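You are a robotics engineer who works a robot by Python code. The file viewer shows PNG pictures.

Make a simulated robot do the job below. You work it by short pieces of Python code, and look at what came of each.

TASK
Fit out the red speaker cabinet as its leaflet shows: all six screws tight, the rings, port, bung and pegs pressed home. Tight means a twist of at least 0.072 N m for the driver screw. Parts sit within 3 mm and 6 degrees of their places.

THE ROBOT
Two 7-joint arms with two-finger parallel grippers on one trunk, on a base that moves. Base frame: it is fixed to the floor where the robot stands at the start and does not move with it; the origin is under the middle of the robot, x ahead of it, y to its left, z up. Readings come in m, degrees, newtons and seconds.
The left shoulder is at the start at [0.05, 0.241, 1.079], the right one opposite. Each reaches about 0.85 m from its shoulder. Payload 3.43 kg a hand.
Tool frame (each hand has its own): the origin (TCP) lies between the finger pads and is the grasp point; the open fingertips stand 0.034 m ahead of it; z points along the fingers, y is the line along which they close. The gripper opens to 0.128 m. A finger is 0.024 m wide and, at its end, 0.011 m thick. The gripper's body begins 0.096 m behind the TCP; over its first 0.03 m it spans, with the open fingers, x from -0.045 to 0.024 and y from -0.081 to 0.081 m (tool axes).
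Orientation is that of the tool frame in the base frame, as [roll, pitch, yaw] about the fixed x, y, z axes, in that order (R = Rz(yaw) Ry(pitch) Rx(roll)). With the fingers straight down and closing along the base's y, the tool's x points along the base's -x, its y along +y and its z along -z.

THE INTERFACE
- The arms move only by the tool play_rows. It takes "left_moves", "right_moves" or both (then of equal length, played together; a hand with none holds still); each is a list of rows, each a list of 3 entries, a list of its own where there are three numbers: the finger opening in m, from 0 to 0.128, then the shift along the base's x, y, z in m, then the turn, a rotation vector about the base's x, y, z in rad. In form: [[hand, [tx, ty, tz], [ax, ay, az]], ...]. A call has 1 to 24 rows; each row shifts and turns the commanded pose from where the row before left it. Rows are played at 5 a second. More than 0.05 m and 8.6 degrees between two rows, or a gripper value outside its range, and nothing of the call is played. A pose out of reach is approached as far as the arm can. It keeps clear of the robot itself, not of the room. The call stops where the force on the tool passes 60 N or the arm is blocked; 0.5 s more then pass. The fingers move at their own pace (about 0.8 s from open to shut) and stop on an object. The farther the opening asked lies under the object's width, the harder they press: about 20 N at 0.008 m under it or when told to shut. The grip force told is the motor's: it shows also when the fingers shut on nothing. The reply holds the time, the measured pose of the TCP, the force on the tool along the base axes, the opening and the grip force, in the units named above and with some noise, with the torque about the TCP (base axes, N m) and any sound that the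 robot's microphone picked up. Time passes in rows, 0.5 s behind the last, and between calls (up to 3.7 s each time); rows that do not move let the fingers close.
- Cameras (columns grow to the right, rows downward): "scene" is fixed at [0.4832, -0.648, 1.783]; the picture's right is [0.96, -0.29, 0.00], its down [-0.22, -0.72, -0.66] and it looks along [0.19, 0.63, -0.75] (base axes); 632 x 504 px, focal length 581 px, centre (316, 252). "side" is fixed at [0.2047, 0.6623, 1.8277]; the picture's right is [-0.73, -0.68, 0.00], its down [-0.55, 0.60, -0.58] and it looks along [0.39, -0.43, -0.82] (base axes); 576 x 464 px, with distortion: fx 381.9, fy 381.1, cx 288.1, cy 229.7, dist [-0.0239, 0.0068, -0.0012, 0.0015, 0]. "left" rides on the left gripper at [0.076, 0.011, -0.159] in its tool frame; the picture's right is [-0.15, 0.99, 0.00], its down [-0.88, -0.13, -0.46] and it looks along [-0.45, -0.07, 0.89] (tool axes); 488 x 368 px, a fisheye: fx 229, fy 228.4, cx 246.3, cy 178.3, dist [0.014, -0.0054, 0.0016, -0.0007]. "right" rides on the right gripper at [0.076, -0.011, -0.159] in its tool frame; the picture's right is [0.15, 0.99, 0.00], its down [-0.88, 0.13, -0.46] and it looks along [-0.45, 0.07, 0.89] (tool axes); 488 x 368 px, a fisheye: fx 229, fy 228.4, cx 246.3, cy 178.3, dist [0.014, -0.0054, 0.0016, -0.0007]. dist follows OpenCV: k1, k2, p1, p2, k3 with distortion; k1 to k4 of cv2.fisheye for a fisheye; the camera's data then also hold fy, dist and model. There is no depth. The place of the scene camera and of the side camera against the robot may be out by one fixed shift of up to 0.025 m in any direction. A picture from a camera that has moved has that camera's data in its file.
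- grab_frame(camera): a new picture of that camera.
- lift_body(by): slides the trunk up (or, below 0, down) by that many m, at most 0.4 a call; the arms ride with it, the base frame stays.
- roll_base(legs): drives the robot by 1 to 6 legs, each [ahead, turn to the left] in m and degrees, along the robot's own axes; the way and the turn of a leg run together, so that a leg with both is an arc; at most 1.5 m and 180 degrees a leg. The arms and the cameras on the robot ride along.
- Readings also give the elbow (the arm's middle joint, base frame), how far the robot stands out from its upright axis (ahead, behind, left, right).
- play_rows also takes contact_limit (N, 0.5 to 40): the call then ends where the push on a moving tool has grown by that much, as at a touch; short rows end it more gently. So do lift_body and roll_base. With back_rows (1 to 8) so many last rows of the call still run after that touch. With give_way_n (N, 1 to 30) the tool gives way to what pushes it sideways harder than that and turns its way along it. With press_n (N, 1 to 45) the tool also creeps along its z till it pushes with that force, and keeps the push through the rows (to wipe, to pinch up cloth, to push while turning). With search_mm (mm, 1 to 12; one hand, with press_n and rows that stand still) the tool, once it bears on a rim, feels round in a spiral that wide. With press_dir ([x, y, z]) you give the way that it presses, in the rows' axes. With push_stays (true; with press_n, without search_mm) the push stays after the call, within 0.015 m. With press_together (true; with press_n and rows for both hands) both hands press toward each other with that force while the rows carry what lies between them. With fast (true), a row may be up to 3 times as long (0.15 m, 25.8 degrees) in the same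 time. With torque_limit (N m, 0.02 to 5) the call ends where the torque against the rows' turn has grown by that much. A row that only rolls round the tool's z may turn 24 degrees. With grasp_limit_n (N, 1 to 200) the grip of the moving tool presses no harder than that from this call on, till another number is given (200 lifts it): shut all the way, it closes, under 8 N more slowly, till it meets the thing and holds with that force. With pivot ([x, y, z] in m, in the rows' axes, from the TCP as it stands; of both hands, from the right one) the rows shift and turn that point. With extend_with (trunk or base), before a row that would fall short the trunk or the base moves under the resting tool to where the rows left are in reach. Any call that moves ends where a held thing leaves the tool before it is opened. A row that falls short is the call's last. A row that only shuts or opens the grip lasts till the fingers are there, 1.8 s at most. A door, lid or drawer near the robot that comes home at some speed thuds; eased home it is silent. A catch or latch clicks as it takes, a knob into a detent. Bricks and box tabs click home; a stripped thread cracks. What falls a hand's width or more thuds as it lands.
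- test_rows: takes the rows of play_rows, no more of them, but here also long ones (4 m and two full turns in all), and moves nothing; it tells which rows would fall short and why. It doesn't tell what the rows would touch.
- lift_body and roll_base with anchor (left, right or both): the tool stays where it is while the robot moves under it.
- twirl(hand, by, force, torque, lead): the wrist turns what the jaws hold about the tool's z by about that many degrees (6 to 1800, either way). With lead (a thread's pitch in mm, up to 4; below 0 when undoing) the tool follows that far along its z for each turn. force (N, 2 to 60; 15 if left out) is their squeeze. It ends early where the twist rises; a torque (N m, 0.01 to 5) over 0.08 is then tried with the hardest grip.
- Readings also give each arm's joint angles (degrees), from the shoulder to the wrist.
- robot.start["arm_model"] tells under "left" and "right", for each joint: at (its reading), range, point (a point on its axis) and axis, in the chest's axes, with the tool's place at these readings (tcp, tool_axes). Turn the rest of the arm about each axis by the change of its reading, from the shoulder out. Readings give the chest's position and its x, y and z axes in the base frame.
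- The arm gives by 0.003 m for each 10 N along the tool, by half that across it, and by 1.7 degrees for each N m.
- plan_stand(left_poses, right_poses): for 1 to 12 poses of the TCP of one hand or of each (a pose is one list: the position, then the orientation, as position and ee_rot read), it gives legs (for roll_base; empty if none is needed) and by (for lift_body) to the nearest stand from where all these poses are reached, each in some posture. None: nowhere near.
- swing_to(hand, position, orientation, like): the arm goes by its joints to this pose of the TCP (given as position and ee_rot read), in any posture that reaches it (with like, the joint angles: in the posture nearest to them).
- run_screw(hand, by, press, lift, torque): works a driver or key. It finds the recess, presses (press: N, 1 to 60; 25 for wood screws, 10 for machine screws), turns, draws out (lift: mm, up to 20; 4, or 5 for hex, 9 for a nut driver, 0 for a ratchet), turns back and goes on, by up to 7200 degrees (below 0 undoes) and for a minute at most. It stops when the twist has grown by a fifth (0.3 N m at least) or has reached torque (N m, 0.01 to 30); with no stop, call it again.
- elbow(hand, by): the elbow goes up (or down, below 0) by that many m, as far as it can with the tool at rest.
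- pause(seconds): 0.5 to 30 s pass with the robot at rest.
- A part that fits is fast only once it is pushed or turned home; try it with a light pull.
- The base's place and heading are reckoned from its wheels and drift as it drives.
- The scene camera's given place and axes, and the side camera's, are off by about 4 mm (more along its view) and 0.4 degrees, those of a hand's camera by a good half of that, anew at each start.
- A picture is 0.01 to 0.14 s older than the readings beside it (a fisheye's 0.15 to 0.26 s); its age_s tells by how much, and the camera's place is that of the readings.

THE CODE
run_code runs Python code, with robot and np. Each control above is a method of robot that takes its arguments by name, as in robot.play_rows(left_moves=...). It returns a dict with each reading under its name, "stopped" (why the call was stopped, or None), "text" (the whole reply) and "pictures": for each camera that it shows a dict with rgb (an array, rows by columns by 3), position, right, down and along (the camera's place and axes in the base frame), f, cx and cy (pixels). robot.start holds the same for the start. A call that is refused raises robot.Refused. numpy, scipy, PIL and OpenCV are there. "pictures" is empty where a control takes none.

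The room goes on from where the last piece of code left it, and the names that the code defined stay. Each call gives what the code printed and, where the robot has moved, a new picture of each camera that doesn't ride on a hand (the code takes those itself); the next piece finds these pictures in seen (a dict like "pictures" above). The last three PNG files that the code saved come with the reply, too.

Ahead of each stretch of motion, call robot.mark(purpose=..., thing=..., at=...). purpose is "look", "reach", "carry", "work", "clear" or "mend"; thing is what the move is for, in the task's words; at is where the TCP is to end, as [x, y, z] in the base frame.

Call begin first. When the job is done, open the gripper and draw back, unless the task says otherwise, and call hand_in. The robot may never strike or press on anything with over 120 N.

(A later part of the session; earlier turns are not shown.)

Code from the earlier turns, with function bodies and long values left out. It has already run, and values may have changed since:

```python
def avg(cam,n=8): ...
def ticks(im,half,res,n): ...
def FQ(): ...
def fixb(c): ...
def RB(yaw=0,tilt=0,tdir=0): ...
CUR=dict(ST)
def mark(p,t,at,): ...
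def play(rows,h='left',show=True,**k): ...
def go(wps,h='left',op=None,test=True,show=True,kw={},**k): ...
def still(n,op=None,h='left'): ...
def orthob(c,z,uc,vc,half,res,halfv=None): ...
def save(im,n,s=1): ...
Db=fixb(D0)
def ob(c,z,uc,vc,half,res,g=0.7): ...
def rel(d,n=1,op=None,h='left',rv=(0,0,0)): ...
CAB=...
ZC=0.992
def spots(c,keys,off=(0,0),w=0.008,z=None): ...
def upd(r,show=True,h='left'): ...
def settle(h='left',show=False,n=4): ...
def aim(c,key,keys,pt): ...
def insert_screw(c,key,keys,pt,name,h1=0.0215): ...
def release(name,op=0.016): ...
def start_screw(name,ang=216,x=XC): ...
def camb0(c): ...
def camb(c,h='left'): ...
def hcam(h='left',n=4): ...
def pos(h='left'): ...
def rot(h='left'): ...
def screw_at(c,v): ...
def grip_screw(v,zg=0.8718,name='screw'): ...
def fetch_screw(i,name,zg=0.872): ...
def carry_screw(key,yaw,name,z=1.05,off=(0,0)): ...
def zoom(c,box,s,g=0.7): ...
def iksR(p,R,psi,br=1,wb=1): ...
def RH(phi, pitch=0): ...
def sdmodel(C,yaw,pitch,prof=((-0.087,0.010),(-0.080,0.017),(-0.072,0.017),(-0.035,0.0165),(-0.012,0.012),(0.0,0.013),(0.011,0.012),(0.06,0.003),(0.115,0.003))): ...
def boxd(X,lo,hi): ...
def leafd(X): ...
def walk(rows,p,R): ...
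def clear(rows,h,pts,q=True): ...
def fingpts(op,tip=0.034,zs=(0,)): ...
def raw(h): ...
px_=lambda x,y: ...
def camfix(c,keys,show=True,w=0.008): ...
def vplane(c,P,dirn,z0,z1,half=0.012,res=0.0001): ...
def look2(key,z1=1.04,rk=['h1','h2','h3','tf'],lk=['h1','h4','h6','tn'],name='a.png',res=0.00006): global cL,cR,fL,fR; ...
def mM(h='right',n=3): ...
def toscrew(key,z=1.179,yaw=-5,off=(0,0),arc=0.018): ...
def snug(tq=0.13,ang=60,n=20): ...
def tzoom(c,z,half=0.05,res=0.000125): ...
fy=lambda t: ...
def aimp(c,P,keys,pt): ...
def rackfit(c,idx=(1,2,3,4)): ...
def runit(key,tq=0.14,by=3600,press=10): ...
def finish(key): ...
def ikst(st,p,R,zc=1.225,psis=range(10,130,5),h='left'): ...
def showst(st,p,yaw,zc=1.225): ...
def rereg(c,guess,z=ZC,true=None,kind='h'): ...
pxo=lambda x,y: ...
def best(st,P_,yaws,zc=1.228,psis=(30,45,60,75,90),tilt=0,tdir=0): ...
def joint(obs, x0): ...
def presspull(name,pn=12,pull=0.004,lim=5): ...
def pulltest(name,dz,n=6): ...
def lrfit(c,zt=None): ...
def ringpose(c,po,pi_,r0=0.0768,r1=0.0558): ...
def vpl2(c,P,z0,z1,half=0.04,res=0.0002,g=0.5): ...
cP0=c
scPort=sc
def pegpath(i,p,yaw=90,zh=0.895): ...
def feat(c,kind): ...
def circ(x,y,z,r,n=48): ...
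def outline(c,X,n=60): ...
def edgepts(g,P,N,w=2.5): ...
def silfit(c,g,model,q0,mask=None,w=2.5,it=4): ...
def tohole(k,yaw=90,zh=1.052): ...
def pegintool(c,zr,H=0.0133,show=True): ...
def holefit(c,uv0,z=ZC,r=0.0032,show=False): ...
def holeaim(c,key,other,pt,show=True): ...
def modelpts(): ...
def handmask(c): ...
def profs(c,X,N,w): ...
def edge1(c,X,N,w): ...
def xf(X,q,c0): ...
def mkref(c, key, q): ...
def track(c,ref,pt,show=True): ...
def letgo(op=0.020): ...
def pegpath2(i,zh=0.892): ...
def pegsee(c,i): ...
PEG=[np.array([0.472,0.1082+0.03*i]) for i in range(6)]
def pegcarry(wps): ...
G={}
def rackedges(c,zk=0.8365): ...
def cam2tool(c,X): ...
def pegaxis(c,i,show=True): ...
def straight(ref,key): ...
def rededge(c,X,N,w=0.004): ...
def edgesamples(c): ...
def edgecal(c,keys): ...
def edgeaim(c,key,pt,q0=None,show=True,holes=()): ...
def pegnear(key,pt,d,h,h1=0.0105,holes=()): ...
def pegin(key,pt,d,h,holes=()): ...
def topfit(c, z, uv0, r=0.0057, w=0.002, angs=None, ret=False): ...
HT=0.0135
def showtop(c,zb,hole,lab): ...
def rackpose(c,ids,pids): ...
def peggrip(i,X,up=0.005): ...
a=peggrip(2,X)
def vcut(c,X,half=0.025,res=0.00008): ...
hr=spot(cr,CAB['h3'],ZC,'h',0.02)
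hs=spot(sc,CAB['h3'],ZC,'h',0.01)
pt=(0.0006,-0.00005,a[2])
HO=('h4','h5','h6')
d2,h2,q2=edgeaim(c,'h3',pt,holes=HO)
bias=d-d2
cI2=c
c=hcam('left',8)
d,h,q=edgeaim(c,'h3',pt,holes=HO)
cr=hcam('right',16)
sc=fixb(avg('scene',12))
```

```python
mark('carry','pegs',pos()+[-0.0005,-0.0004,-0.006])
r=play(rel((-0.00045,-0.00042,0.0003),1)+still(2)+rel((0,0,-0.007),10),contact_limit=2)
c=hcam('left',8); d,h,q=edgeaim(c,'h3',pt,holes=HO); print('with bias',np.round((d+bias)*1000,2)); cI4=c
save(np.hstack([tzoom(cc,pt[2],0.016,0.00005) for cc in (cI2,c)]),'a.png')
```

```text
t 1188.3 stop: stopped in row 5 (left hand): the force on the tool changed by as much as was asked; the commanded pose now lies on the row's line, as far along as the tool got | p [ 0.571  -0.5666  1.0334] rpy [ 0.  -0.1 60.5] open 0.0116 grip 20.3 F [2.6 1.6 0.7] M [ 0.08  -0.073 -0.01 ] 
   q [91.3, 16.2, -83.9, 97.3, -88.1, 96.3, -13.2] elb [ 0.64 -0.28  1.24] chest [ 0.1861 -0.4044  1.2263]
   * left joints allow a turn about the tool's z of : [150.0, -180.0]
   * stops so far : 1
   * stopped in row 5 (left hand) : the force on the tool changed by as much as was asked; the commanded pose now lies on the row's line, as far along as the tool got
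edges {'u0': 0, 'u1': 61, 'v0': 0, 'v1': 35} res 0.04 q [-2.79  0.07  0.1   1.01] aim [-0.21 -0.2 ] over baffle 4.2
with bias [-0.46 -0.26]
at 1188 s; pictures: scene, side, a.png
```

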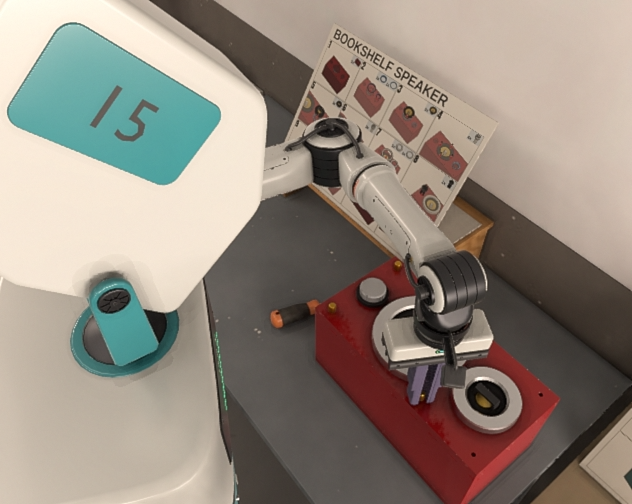

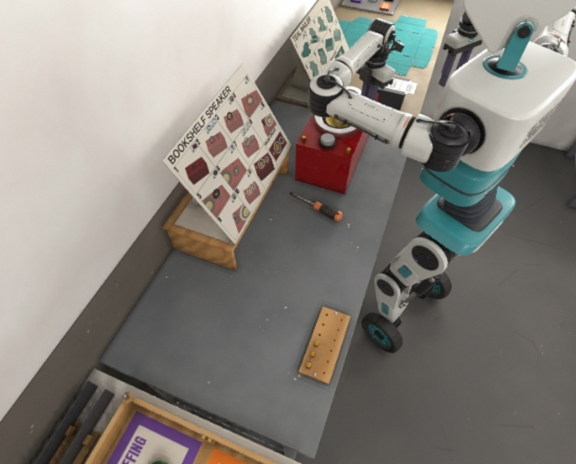

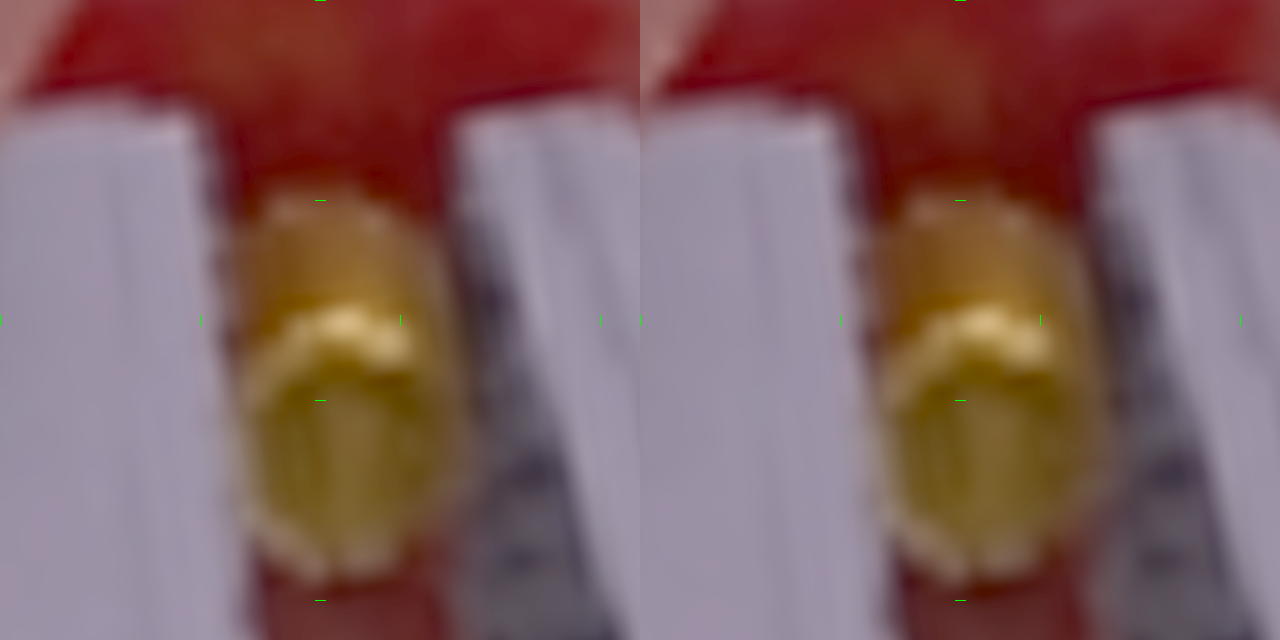

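```python
mark('work','pegs',pos())
r=play(rel((0.00055,0.00045,0),1)+still(4))
c=hcam('left',8); d,h,q=edgeaim(c,'h3',pt,holes=HO); cI5=c
f=rackpose(cP0,(0,1,2,3,4,5),()); ims=[]
for i in (0,1,2,3):
    X=f(i); ims.append(showtop(cP0,X[2],X[:2],'P0 rack%d'%i))
ims2=[]
for i in (0,1,2,3):
    X=f(i); ims2.append(ticks(vcut(cP0,X+[0,0,0.005],0.012*2,0.00014),0.024,0.00014,1)[:342,:342])
save(np.vstack([np.hstack([im[:342,:342] for im in ims]),np.hstack(ims2)]),'a.png')
```

```text
t 1189.4 stop: None | p [ 0.5711 -0.5665  1.0334] rpy [ 0.  -0.  60.4] open 0.0116 grip 19.7 F [ 1.1  0.4 -0.1] M [0.044 0.005 0.01 ] 
   q [91.2, 16.3, -83.9, 97.4, -88.1, 96.3, -13.2] elb [ 0.64 -0.28  1.24] chest [ 0.186  -0.4045  1.2264]
   * left_mean force : [-0.08, 1.12, -0.1]
   * right_mean force : [0.14, -0.18, 0.11]
   * left joints allow a turn about the tool's z of : [150.0, -180.0]
   * stops so far : 1
edges {'u0': 0, 'u1': 61, 'v0': 0, 'v1': 35} res 0.03 q [-2.71  0.02  0.06  0.94] aim [-0.22 -0.23] over baffle 4.3
[ 0.01 -0.03  0.03  0.   -0.05 -0.01  0.02  0.1  -0.01  0.02  0.   -0.09] [ 0.4289  0.1087 -0.0059  0.8356]
P0 rack0 top off [-1.53  0.64] r 4.7 45
P0 rack1 top off [-1.7   1.02] r 4.77 45
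P0 rack2 top off [-1.69  1.29] r 4.77 45
P0 rack3 top off [-1.66  1.62] r 4.77 45
at 1189 s; pictures: scene, side, a.png
```

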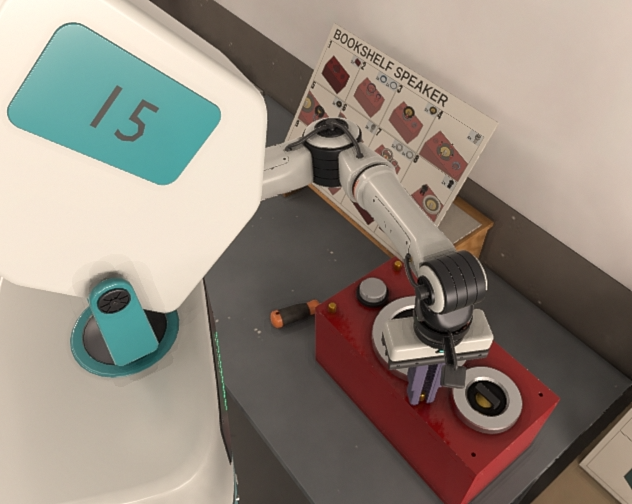

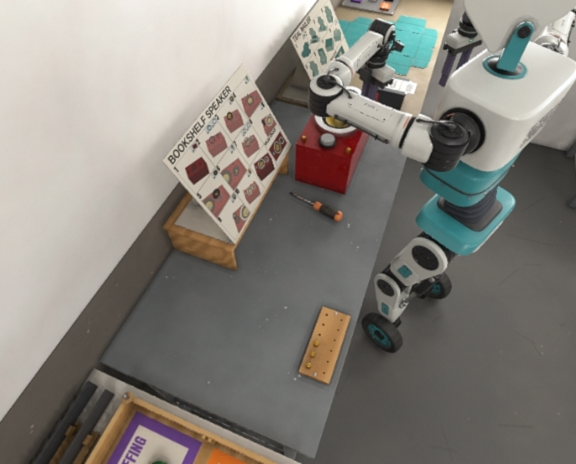

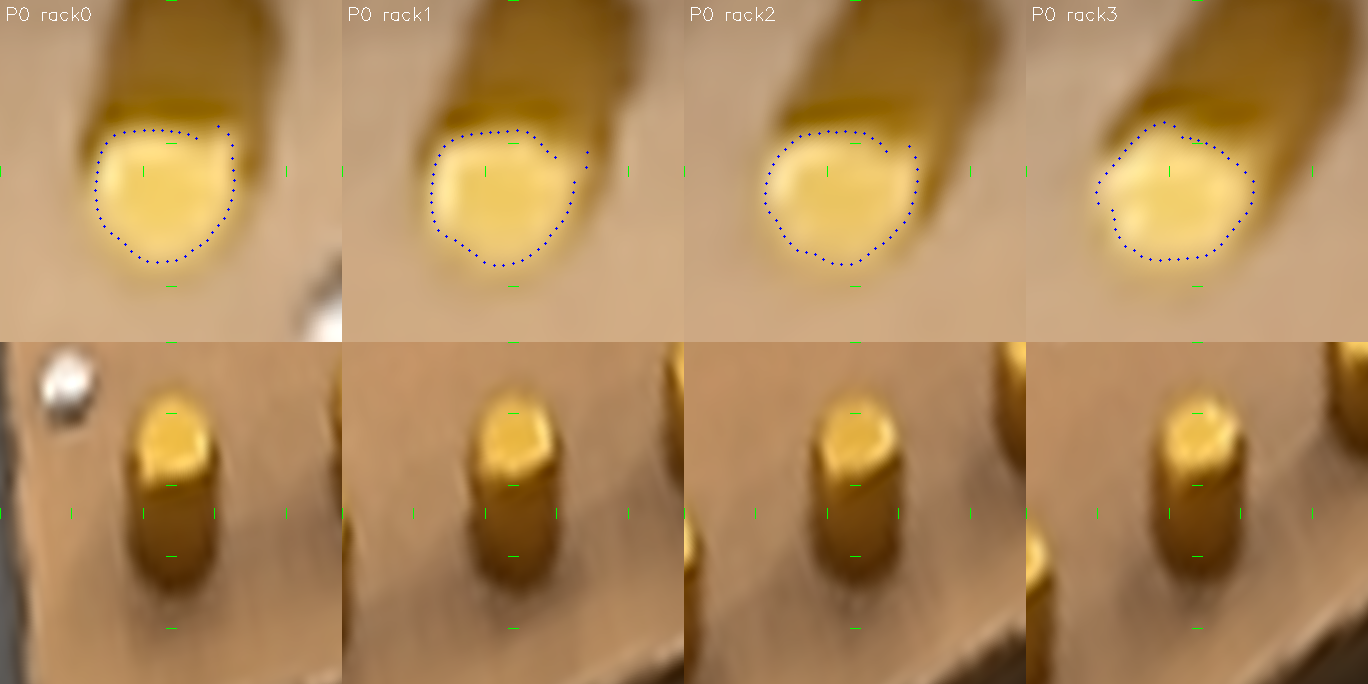

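```python
mark('work','pegs',pos()+[0,0,-0.006])
r=play(rel((0.00025,0.0009,0),6)+still(2),press_n=13)
print('meanF bench',np.round(FQ().inv().apply(CUR['left_mean force']),2))
c=hcam('left',8); d,h,q=edgeaim(c,'h3',pt,holes=HO); cI6=c
save(np.hstack([tzoom(cc,pt[2],0.018,0.00005) for cc in (cI5,c)]),'a.png')
cr2=hcam('right',12); sc2=fixb(avg('scene',12))
save(np.hstack([ticks(vcut(cr2,np.r_[hr,ZC+0.01]),0.025,0.00008,1),ticks(vcut(sc2,np.r_[hs,ZC+0.01]),0.025,0.00008,1)]),'b.png')
```

```text
t 1191.2 stop: None | p [ 0.5722 -0.5661  1.025 ] rpy [-0.2  0.3 60.5] open 0.012 grip 20.0 F [-0.4  1.3 11. ] M [0.03  0.053 0.05 ] 
   q [90.4, 16.6, -84.4, 97.7, -88.9, 95.4, -13.3] elb [ 0.64 -0.27  1.23] chest [ 0.184  -0.4061  1.2257]
   * left_mean force : [-0.97, 0.94, 8.72]
   * right_mean force : [-0.54, 0.26, 0.18]
   * left joints allow a turn about the tool's z of : [150.0, -180.0]
   * heard : snap
   * stops so far : 1
meanF bench [-0.58  1.22  8.72]
edges {'u0': 0, 'u1': 58, 'v0': 0, 'v1': 36} res 0.05 q [-1.41  0.18  0.07  0.16] aim [-0.1  -0.27] over baffle -3.3
at 1191 s; pictures: scene, side, a.png, b.png
```

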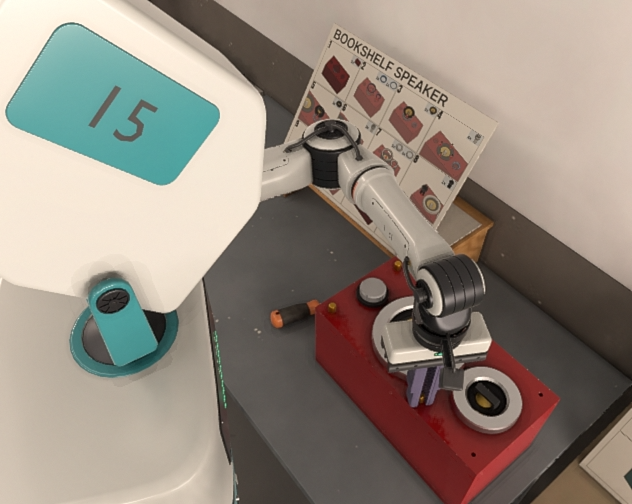

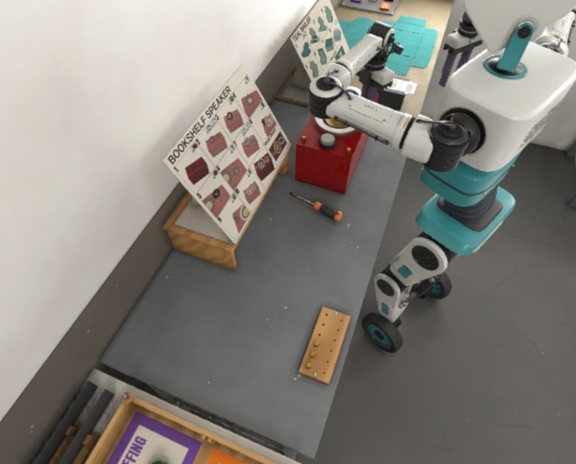

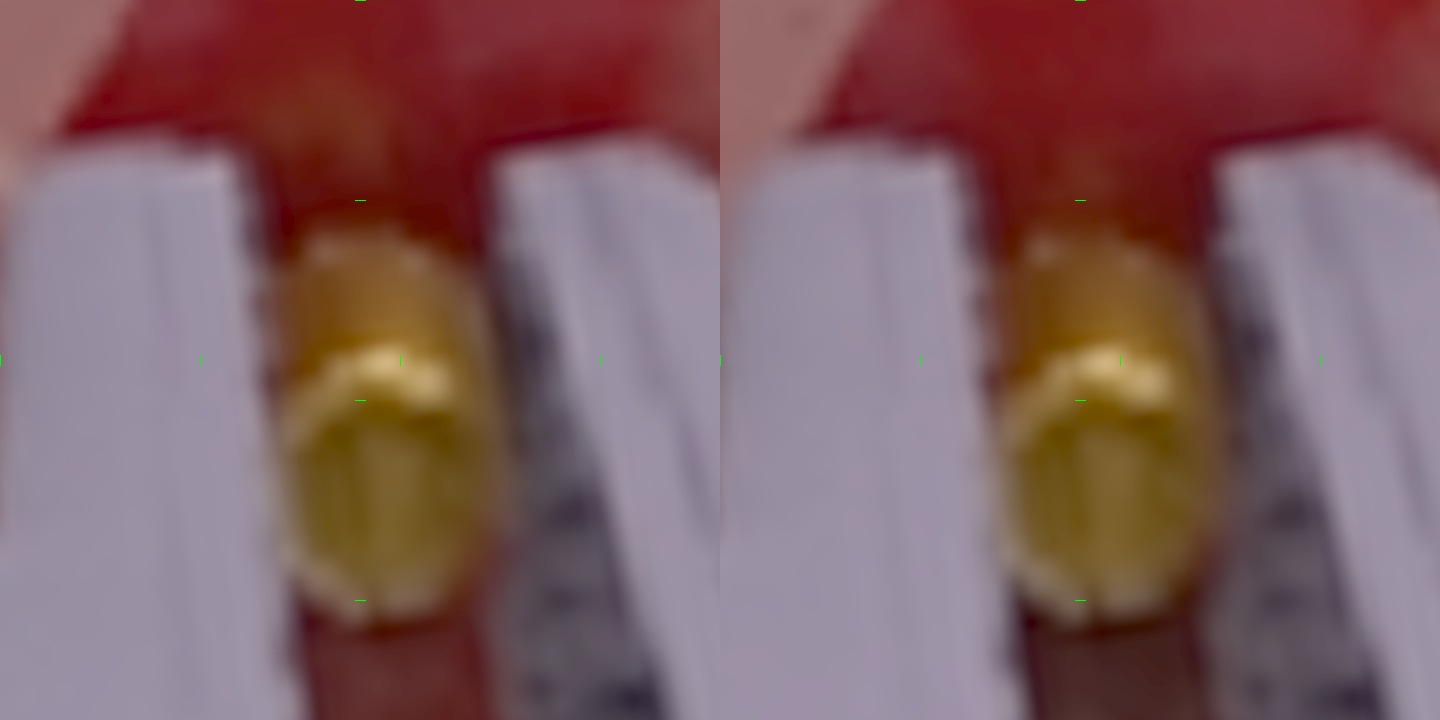

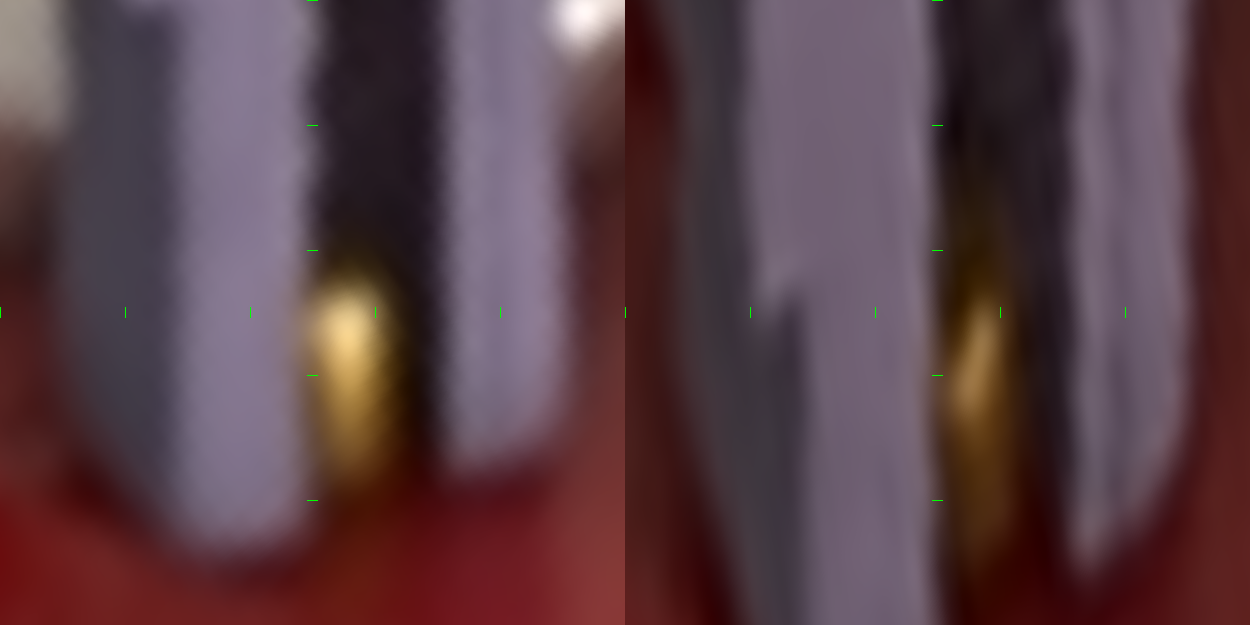

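```python
def pegpull(ff,extra=0.0012):
    Fz=CUR['left_ft_force'][2]; dz=0.0005*Fz+extra; mark('work','pegs',pos()+[0,0,0.001])
    r=play(rel((-ff[0],-ff[1],dz),4)+still(3),contact_limit=25); print('meanF bench',np.round(FQ().inv().apply(CUR['left_mean force']),2)); return r
pegpull((0.0002,0.0005))
c=hcam('left',8); d,h,q=edgeaim(c,'h3',pt,holes=HO); cI7=c
save(np.hstack([tzoom(cc,pt[2],0.018,0.00005) for cc in (cI5,c)]),'a.png')
```

```text
t 1192.8 stop: None | p [ 0.5725 -0.5672  1.0241] rpy [ 0.1  0.2 60.4] open 0.0118 grip 20.1 F [-1.3 -1.3 -2.8] M [-0.107  0.029 -0.01 ] 
   q [90.4, 16.6, -84.4, 97.7, -88.8, 95.5, -13.3] elb [ 0.64 -0.27  1.23] chest [ 0.1832 -0.407   1.2258]
   * left_mean force : [-0.39, -2.36, -3.12]
   * right_mean force : [-0.07, 0.15, 0.25]
   * left joints allow a turn about the tool's z of : [150.0, -190.0]
   * stops so far : 1
meanF bench [-1.19 -2.07 -3.12]
edges {'u0': 0, 'u1': 57, 'v0': 0, 'v1': 36} res 0.03 q [-1.33 -0.87  0.06 -0.69] aim [-0.13 -0.36] over baffle -3.4
at 1193 s; pictures: scene, side, a.png
```

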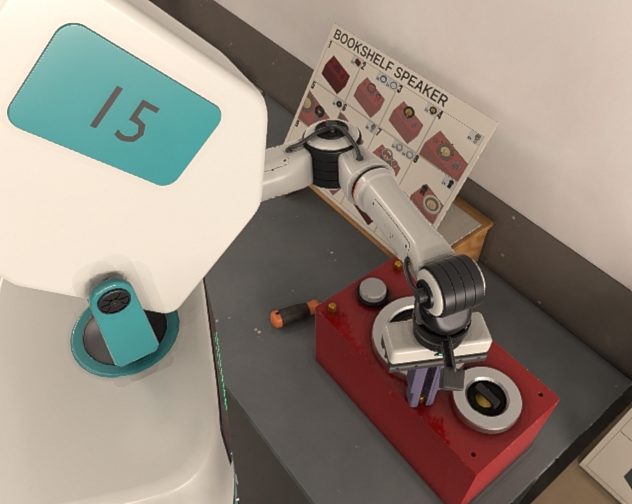

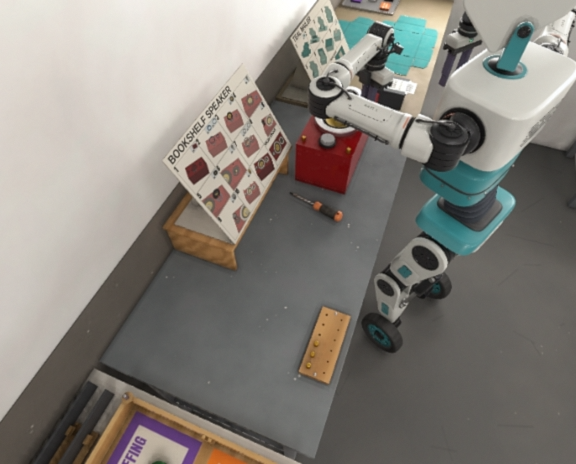

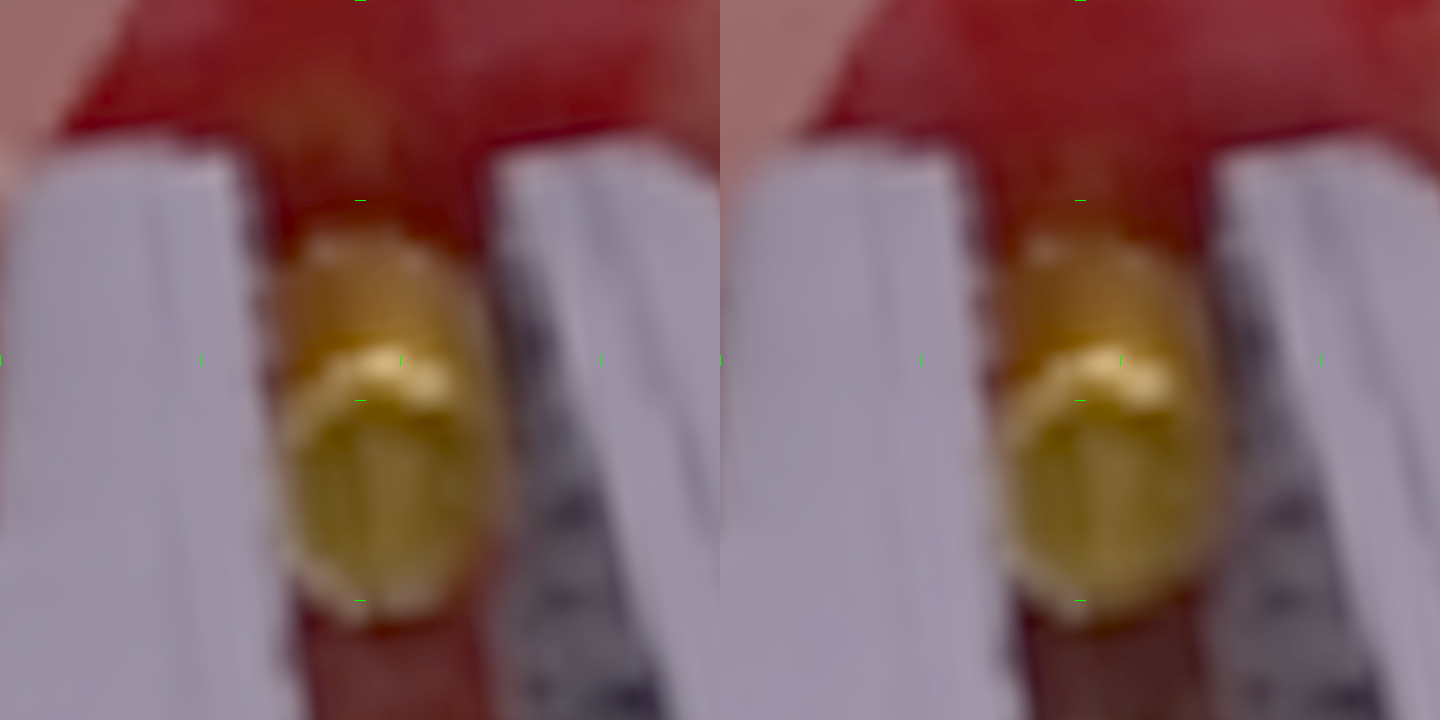

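```python
letgo(0.019)
r=play(rel((0,0,0.028),2),show=False)
cC3=hcam('left',8)
p=pos()
wps=[((0.59,-0.43,1.075),RB(80)),((0.60,-0.25,1.065),RB(90)),((0.53,PEG[3][1]-0.03,0.95),RB(90)),((*PEG[3],0.915),RB(90)),((*PEG[3],0.892),RB(90))]
mark('reach','pegs',wps[-1][0])
r=go(wps,op=0.024)
c=settle(n=6); cJ0=c
X=rackpose(c,(0,1,2,3),(0,1,2))(3); print(X)
sc=fixb(avg('scene',16)); scP3=sc; sd=fixb(avg('side',16)); sdP3=sd
o=spots(scPort,['h1','h2','h3'],w=0.012); od=spots(Db,['h1','h2','h3'],w=0.008); print(od)
ims=[showtop(sc,ZC,o[k],k+' scene') for k in o]
d,h,q=edgeaim(cC3,'h3',(0,0,0),holes=HO); ims.append(showtop(cC3,ZC+q[3],np.array(CAB['h3'])+q[:2],'h3 hand'))
ims2=[ob(sd,ZC+HT,*od[k],0.012,0.00007) for k in od]; ims2.append(ims2[0]*0)
save(np.vstack([np.hstack(ims),np.hstack(ims2)]),'a.png')
```

```text
t 1199.9 stop: None | p [0.4717 0.1977 0.8902] rpy [ 0.1  0.3 89.6] open 0.0236 grip 0.1 F [-0.   0.4 -0.2] M [-0.022 -0.002 -0.01 ] 
   q [93.2, 142.2, -107.9, 95.1, -93.9, 74.5, -111.4] elb [0.21 0.08 1.21] chest [ 0.1857 -0.4051  1.2275]
   * left joints allow a turn about the tool's z of : [60.0, -280.0]
   * stops so far : 1
[-0.01 -0.09  0.03 -0.01 -0.01  0.11 -0.08 -0.   -0.08  0.04  0.06  0.03  0.09 -0.08] [ 0.4288  0.1075 -0.0001  0.8344]
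[0.4708 0.1975 0.8344]
{'h1': array([ 0.574 , -0.3623]), 'h2': array([ 0.7219, -0.3617]), 'h3': array([ 0.5742, -0.5681])}
h1 scene top off [ 0.44 -0.78] r 5.76 45
h2 scene top off [ 0.15 -0.96] r 5.7 44
h3 scene top off [-0.07 -0.31] r 5.66 45
edges {'u0': 0, 'u1': 74, 'v0': 0, 'v1': 73} res 0.05 q [-1.96 -0.95  0.16 -0.15] aim [  99.52 -765.85] over baffle -101.5
h3 hand top off [0.26 0.  ] r 5.91 45
at 1200 s; pictures: scene, side, a.png
```

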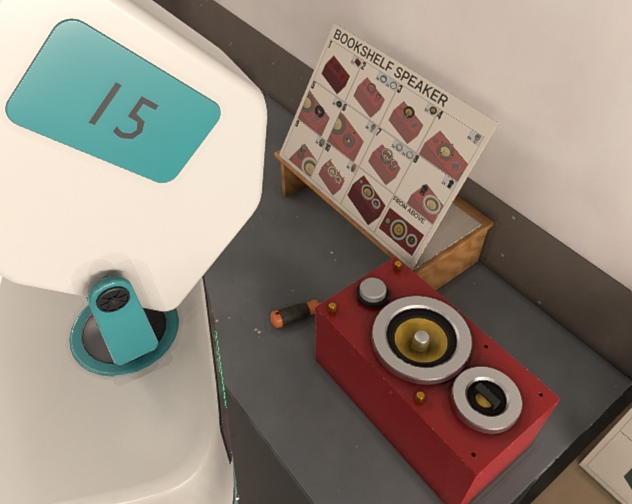

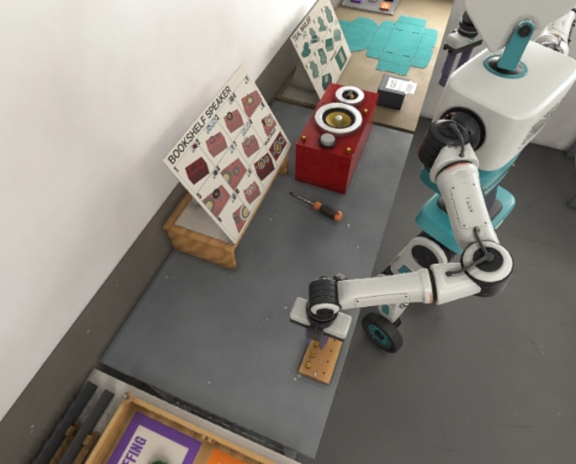

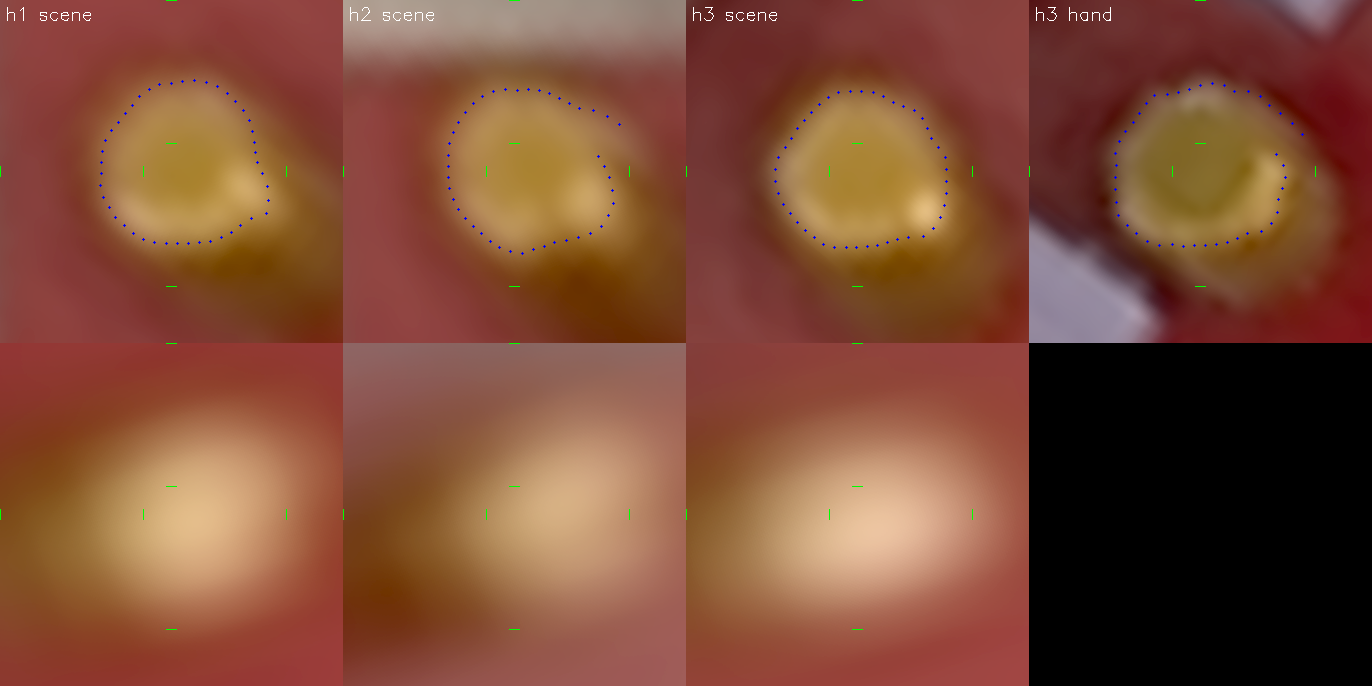

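```python
a=peggrip(3,X)
if a is not None and CUR['left_opening']>0.008:
    p=pos()
    wps=[((p[0],p[1],0.925),RB(90)),((0.53,p[1]-0.07,0.965),RB(90)),((0.585,-0.20,1.065),RB(90)),((0.605,-0.29,1.075),RB(90))]
    mark('carry','pegs',np.r_[CAB['h4'],1.06])
    r=play(rel((0,0,0.004),1)+rel((0,0,0.010),2),contact_limit=6,show=False)
    if not r['stopped']:
        r=go(wps)
        c=settle(n=16); cJ1=c
        d,h,q=edgeaim(c,'h2',(0,0,0)); zb=ZC+q[3]
        Hs={k:xf(np.r_[CAB[k],ZC][None],np.r_[q,0,0],np.r_[CAB['h2'],ZC])[0] for k in('h1','h2')}
        save(np.hstack([ob(c,zb,*Hs[k][:2],0.02,0.00006) for k in Hs]),'a.png'); save(zoom(c,(0,0,488,368),2),'b.png'); print(c['position'])
```

```text
[ 0.02 -0.02  0.05  0.   -0.1  -0.04 -0.09 -0.05  0.04 -0.05  0.03 -0.15 -0.    0.12  0.04  0.17] [0.431  0.1071 0.0009 0.8342]
peg in tool [ 0.83  0.13 38.15]
t 1202.8 stop: None | p [0.473  0.1978 0.8724] rpy [-0.1 -0.2 90. ] open 0.0118 grip 19.8 F [ 0.6 -0.1  0. ] M [0.061 0.02  0.01 ] 
   q [86.1, 139.3, -112.3, 94.3, -89.0, 64.8, -110.7] elb [0.22 0.08 1.23] chest [ 0.1843 -0.405   1.2259]
   * left_mean force : [-0.18, 0.29, 0.22]
   * right_mean force : [0.19, -0.09, -0.04]
   * left joints allow a turn about the tool's z of : [60.0, -280.0]
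   * stops so far : 1
[ 0.   -0.07 -0.01  0.02 -0.05  0.1   0.02 -0.   -0.03 -0.13  0.02 -0.18  0.    0.18  0.04  0.04] [0.431  0.1071 0.0008 0.8359]
peg in tool [ 0.77  0.14 36.41]
t 1207.2 stop: None | p [ 0.604  -0.2912  1.0759] rpy [ 0.2  0.1 90. ] open 0.0118 grip 20.4 F [-0.3  0.  -0.3] M [ 0.037 -0.014  0.02 ] 
   q [76.0, 67.7, -55.6, 129.7, -79.9, 109.8, -2.6] elb [ 0.57 -0.01  1.21] chest [ 0.1846 -0.4054  1.2286]
   * left joints allow a turn about the tool's z of : [170.0, -170.0]
   * stops so far : 1
edges {'u0': 43, 'u1': 62, 'v0': 85, 'v1': 0} res 0.03 q [-1.69  1.8   0.    1.17] aim [113.71 -71.3 ] over baffle 82.9
[ 0.5922 -0.3638  1.2354]
at 1208 s; pictures: scene, side, a.png, b.png
```

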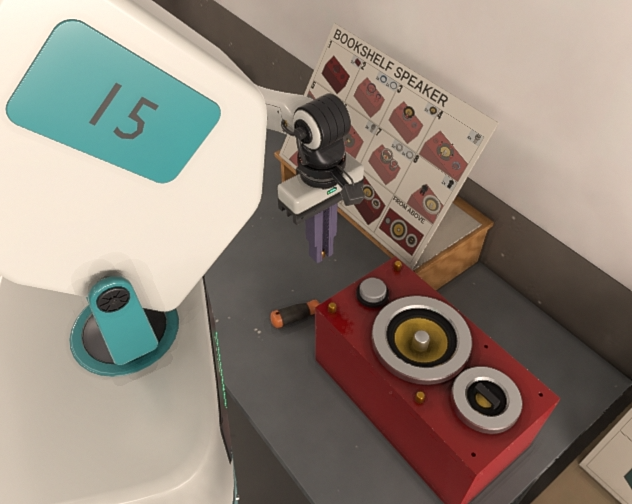

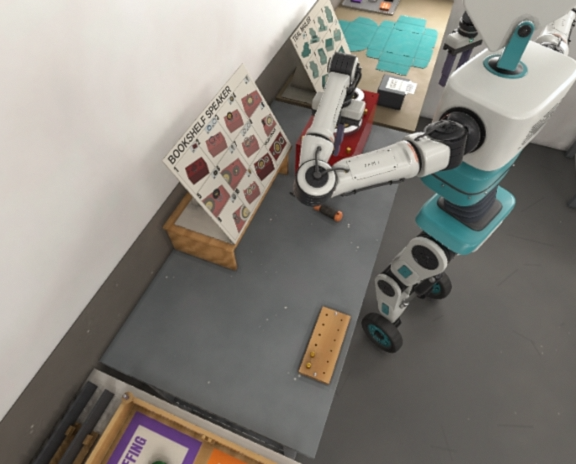

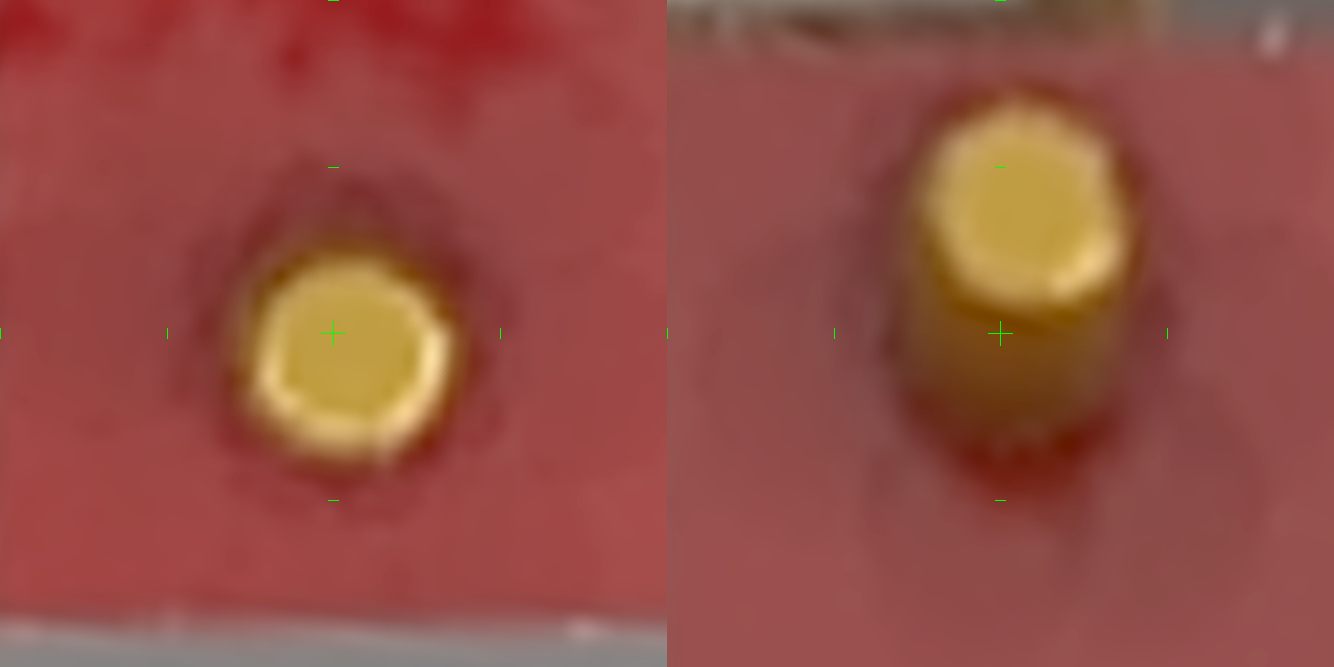

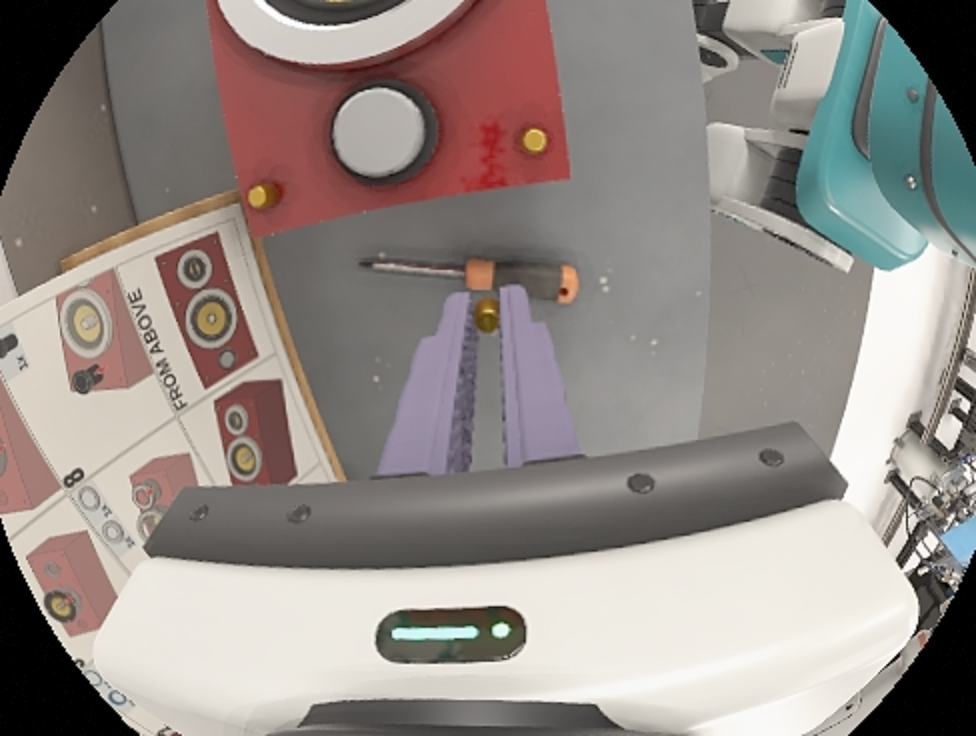

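```python
res=0.00005; half=0.02
im=orthob(c,zb,*Hs['h2'][:2],half,res).astype(float); n=im.shape[0]
g=(im[...,1]-im[...,2])
cp=c['position']; sl=(Hs['h2'][:2]-cp[:2])/(cp[2]-zb); print('slope',sl)
for uu in np.arange(-4,12.1,1.0):
    y=int(n/2-uu/1000/res); row=g[y-8:y+9].mean(0); x0=n//2+20; bg=np.median(np.r_[row[x0-260:x0-200],row[x0+200:x0+260]])
    out=[]
    for frac in (0.3,0.5):
        L=row[x0-200:x0]; Rr=row[x0:x0+200]
        tl=bg+frac*(row[x0-70]-bg); tr=bg+frac*(row[x0+70]-bg)
        xl=x0-200+np.where(L>tl)[0].min(); xr=x0+np.where(Rr>tr)[0].max(); out+=[round(-((xl+xr)/2-n/2)*res*1000,2),round((xr-xl)*res*1000,1)]
    print(uu,'height',round(uu/sl[0],1),out)
for k in Hs: x,pts=topfit(c,zb+0.014,Hs[k][:2]+[0,-0.001]); print(k,np.round((x-np.r_[Hs[k][:2],0])*1000,2))
```

```text
slope [0.522  0.0121]
-4.0 height -7.7 [np.float64(-0.7), np.float64(12.0), np.float64(-0.7), np.float64(10.8)]
-3.0 height -5.7 [np.float64(-0.7), np.float64(12.6), np.float64(-0.7), np.float64(11.0)]
-2.0 height -3.8 [np.float64(-0.68), np.float64(13.0), np.float64(-0.75), np.float64(11.3)]
-1.0 height -1.9 [np.float64(-0.68), np.float64(13.3), np.float64(-0.68), np.float64(11.8)]
0.0 height 0.0 [np.float64(-0.7), np.float64(13.5), np.float64(-0.7), np.float64(12.0)]
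1.0 height 1.9 [np.float64(-0.78), np.float64(13.4), np.float64(-0.82), np.float64(12.0)]
2.0 height 3.8 [np.float64(-0.8), np.float64(13.4), np.float64(-0.92), np.float64(11.8)]
3.0 height 5.7 [np.float64(-0.98), np.float64(13.3), np.float64(-1.08), np.float64(11.6)]
4.0 height 7.7 [np.float64(-1.15), np.float64(13.2), np.float64(-1.22), np.float64(11.6)]
5.0 height 9.6 [np.float64(-1.3), np.float64(13.3), np.float64(-1.32), np.float64(11.6)]
6.0 height 11.5 [np.float64(-1.35), np.float64(13.3), np.float64(-1.32), np.float64(11.8)]
7.0 height 13.4 [np.float64(-1.28), np.float64(13.2), np.float64(-1.3), np.float64(11.7)]
8.0 height 15.3 [np.float64(-1.2), np.float64(12.9), np.float64(-1.22), np.float64(11.4)]
9.0 height 17.2 [np.float64(-1.18), np.float64(12.5), np.float64(-1.2), np.float64(10.9)]
10.0 height 19.2 [np.float64(-1.15), np.float64(11.9), np.float64(-1.22), np.float64(10.5)]
11.0 height 21.1 [np.float64(-1.2), np.float64(11.4), np.float64(-1.15), np.float64(9.9)]
12.0 height 23.0 [np.float64(-1.13), np.float64(10.8), np.float64(-1.18), np.float64(9.6)]
h1 [-0.08 -1.16  5.21]
h2 [-0.18 -1.68  5.42]
at 1208 s; pictures: none, as the robot has not moved
```

```python
H=np.array(CAB['h4'])+[-0.001,0.0]
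wps=[((0.66,-0.42,1.085),RB(100)),((*H,1.085),RB(120)),((*H,ZC+a[2]+0.031),RB(120))]
mark('carry','pegs',wps[-1][0]); r=go(wps)
c=settle(n=8); cJ2=c; pt=(a[0]+0.0005,0,a[2])
save(zoom(c,(0,0,488,368),2),'b.png'); save(np.hstack([tzoom(G['grip3'],a[2],0.02,0.00006),tzoom(c,a[2],0.02,0.00006)]),'a.png')
HO=('h5','h6')
d,h,q=holeaim(c,'h4',list(HO),pt); d2,h2,q2=edgeaim(c,'h4',pt,holes=HO); bias=d-d2; print('bias',bias*1000); pegintool(c,a[2]); pegintool(G['grip3'],a[2])
```

```text
t 1209.8 stop: None | p [ 0.719  -0.5666  1.0598] rpy [ -0.4  -0.2 120.1] open 0.0118 grip 19.7 F [0.2 0.9 0.1] M [ 0.021 -0.029 -0.01 ] 
   q [95.9, 14.5, -86.2, 66.2, -87.2, 97.5, 17.3] elb [ 0.63 -0.28  1.26] chest [ 0.1855 -0.4049  1.2244]
   * left joints allow a turn about the tool's z of : [190.0, -150.0]
   * stops so far : 1
hole [ 719.93 -565.92    3.04] 32
hole [ 572.13 -671.86    2.91] 36
hole [ 719.71 -671.59    3.18] 36
q [-0.29  1.08 -0.03  0.94] aim [0.26 1.33] over baffle 30.4
edges {'u0': 69, 'u1': 0, 'v0': 0, 'v1': 85} res 0.03 q [-0.64  1.18  0.06  0.69] aim [-0.08  1.43] over baffle 30.6
bias [ 0.346  -0.0969]
peg in tool [ 0.49 -0.44  5.24] 0.12 60
peg in tool [ 0.2  -0.56  5.41] 0.15 60
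at 1210 s; pictures: scene, side, b.png, a.png
```

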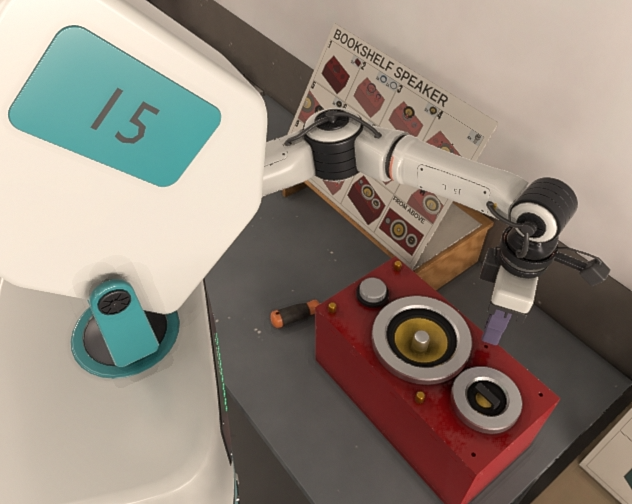

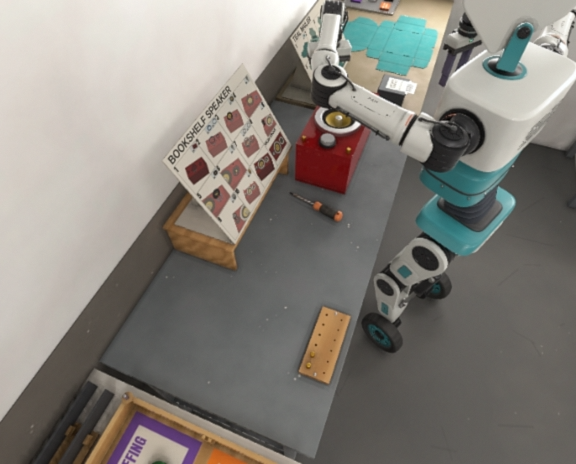

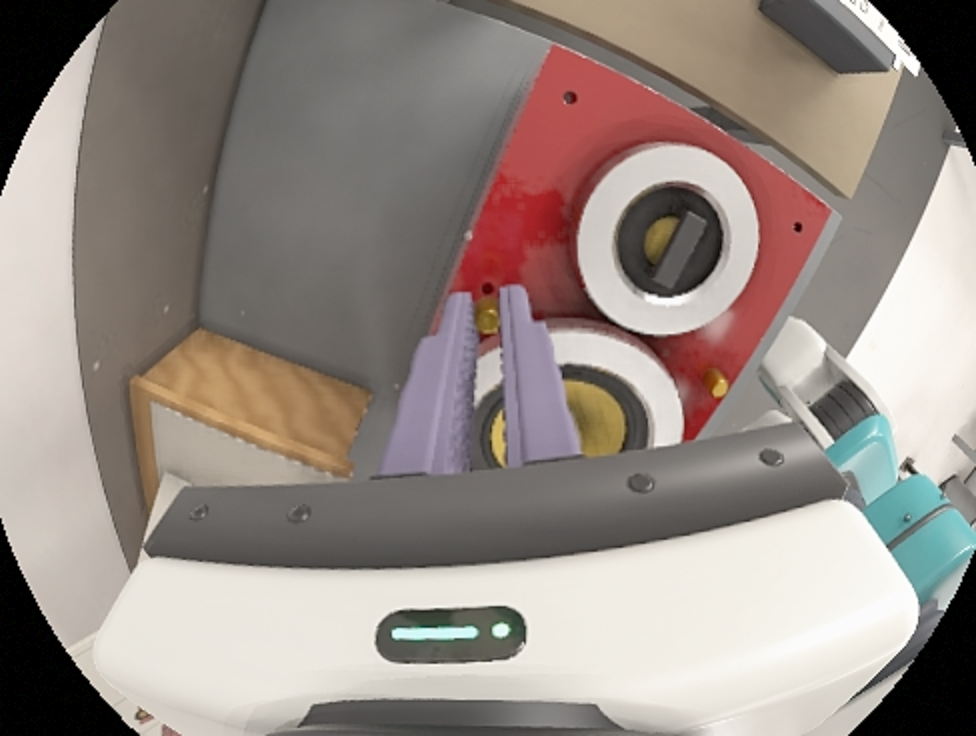

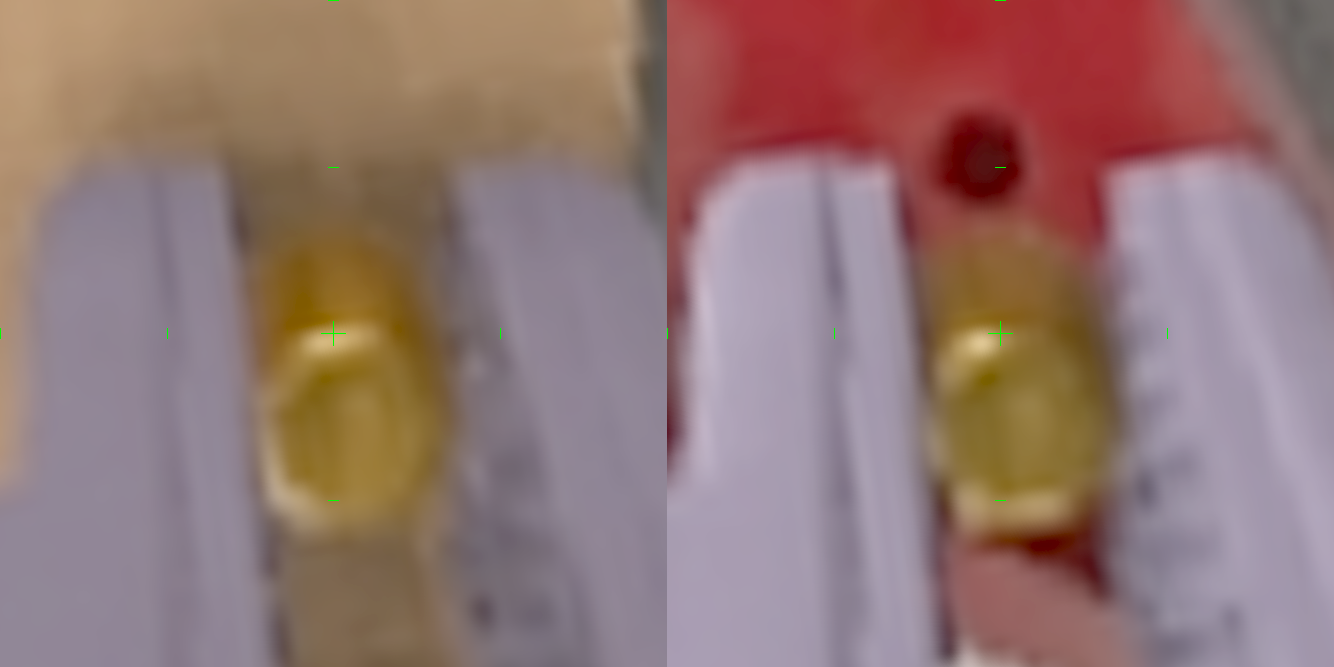

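```python
pt=(a[0]+0.00065,0.00005,a[2]); bias=bias*0.6
d,h,q=edgeaim(c,'h4',pt,holes=HO)
def pegnear(key,pt,d,h,h1=0.009,holes=()):
    dd=np.r_[d,h1-h]; mark('carry','pegs',pos()+np.r_[d,-h])
    r=play(rel(dd*[.6,.6,.45],1)+rel(dd*[.4,.4,.35],1)+rel(dd*[0,0,.2],2),contact_limit=3)
    c=settle(n=8); return edgeaim(c,key,pt,holes=holes)+(c,)
d,h,q,c=pegnear('h4',pt,d+bias,h,holes=HO); print('with bias',np.round((d+bias)*1000,2)); cJ3=c
```

```text
edges {'u0': 69, 'u1': 0, 'v0': 0, 'v1': 85} res 0.03 q [-0.64  1.18  0.06  0.69] aim [-0.12  1.58] over baffle 30.6
t 1211.7 stop: None | p [ 0.7194 -0.5663  1.0369] rpy [ -0.3  -0.3 120.1] open 0.0118 grip 19.7 F [-0.3  0.2  0.5] M [-0.006  0.013 -0.03 ] 
   q [93.9, 15.4, -87.0, 67.7, -88.3, 95.6, 17.8] elb [ 0.63 -0.28  1.25] chest [ 0.1855 -0.4051  1.2244]
   * left joints allow a turn about the tool's z of : [190.0, -150.0]
   * stops so far : 1
edges {'u0': 61, 'u1': 0, 'v0': 0, 'v1': 85} res 0.03 q [-0.14 -0.78  0.05 -0.83] aim [-0.13 -0.87] over baffle 9.3
with bias [ 0.08 -0.92]
at 1212 s; pictures: scene, side
```

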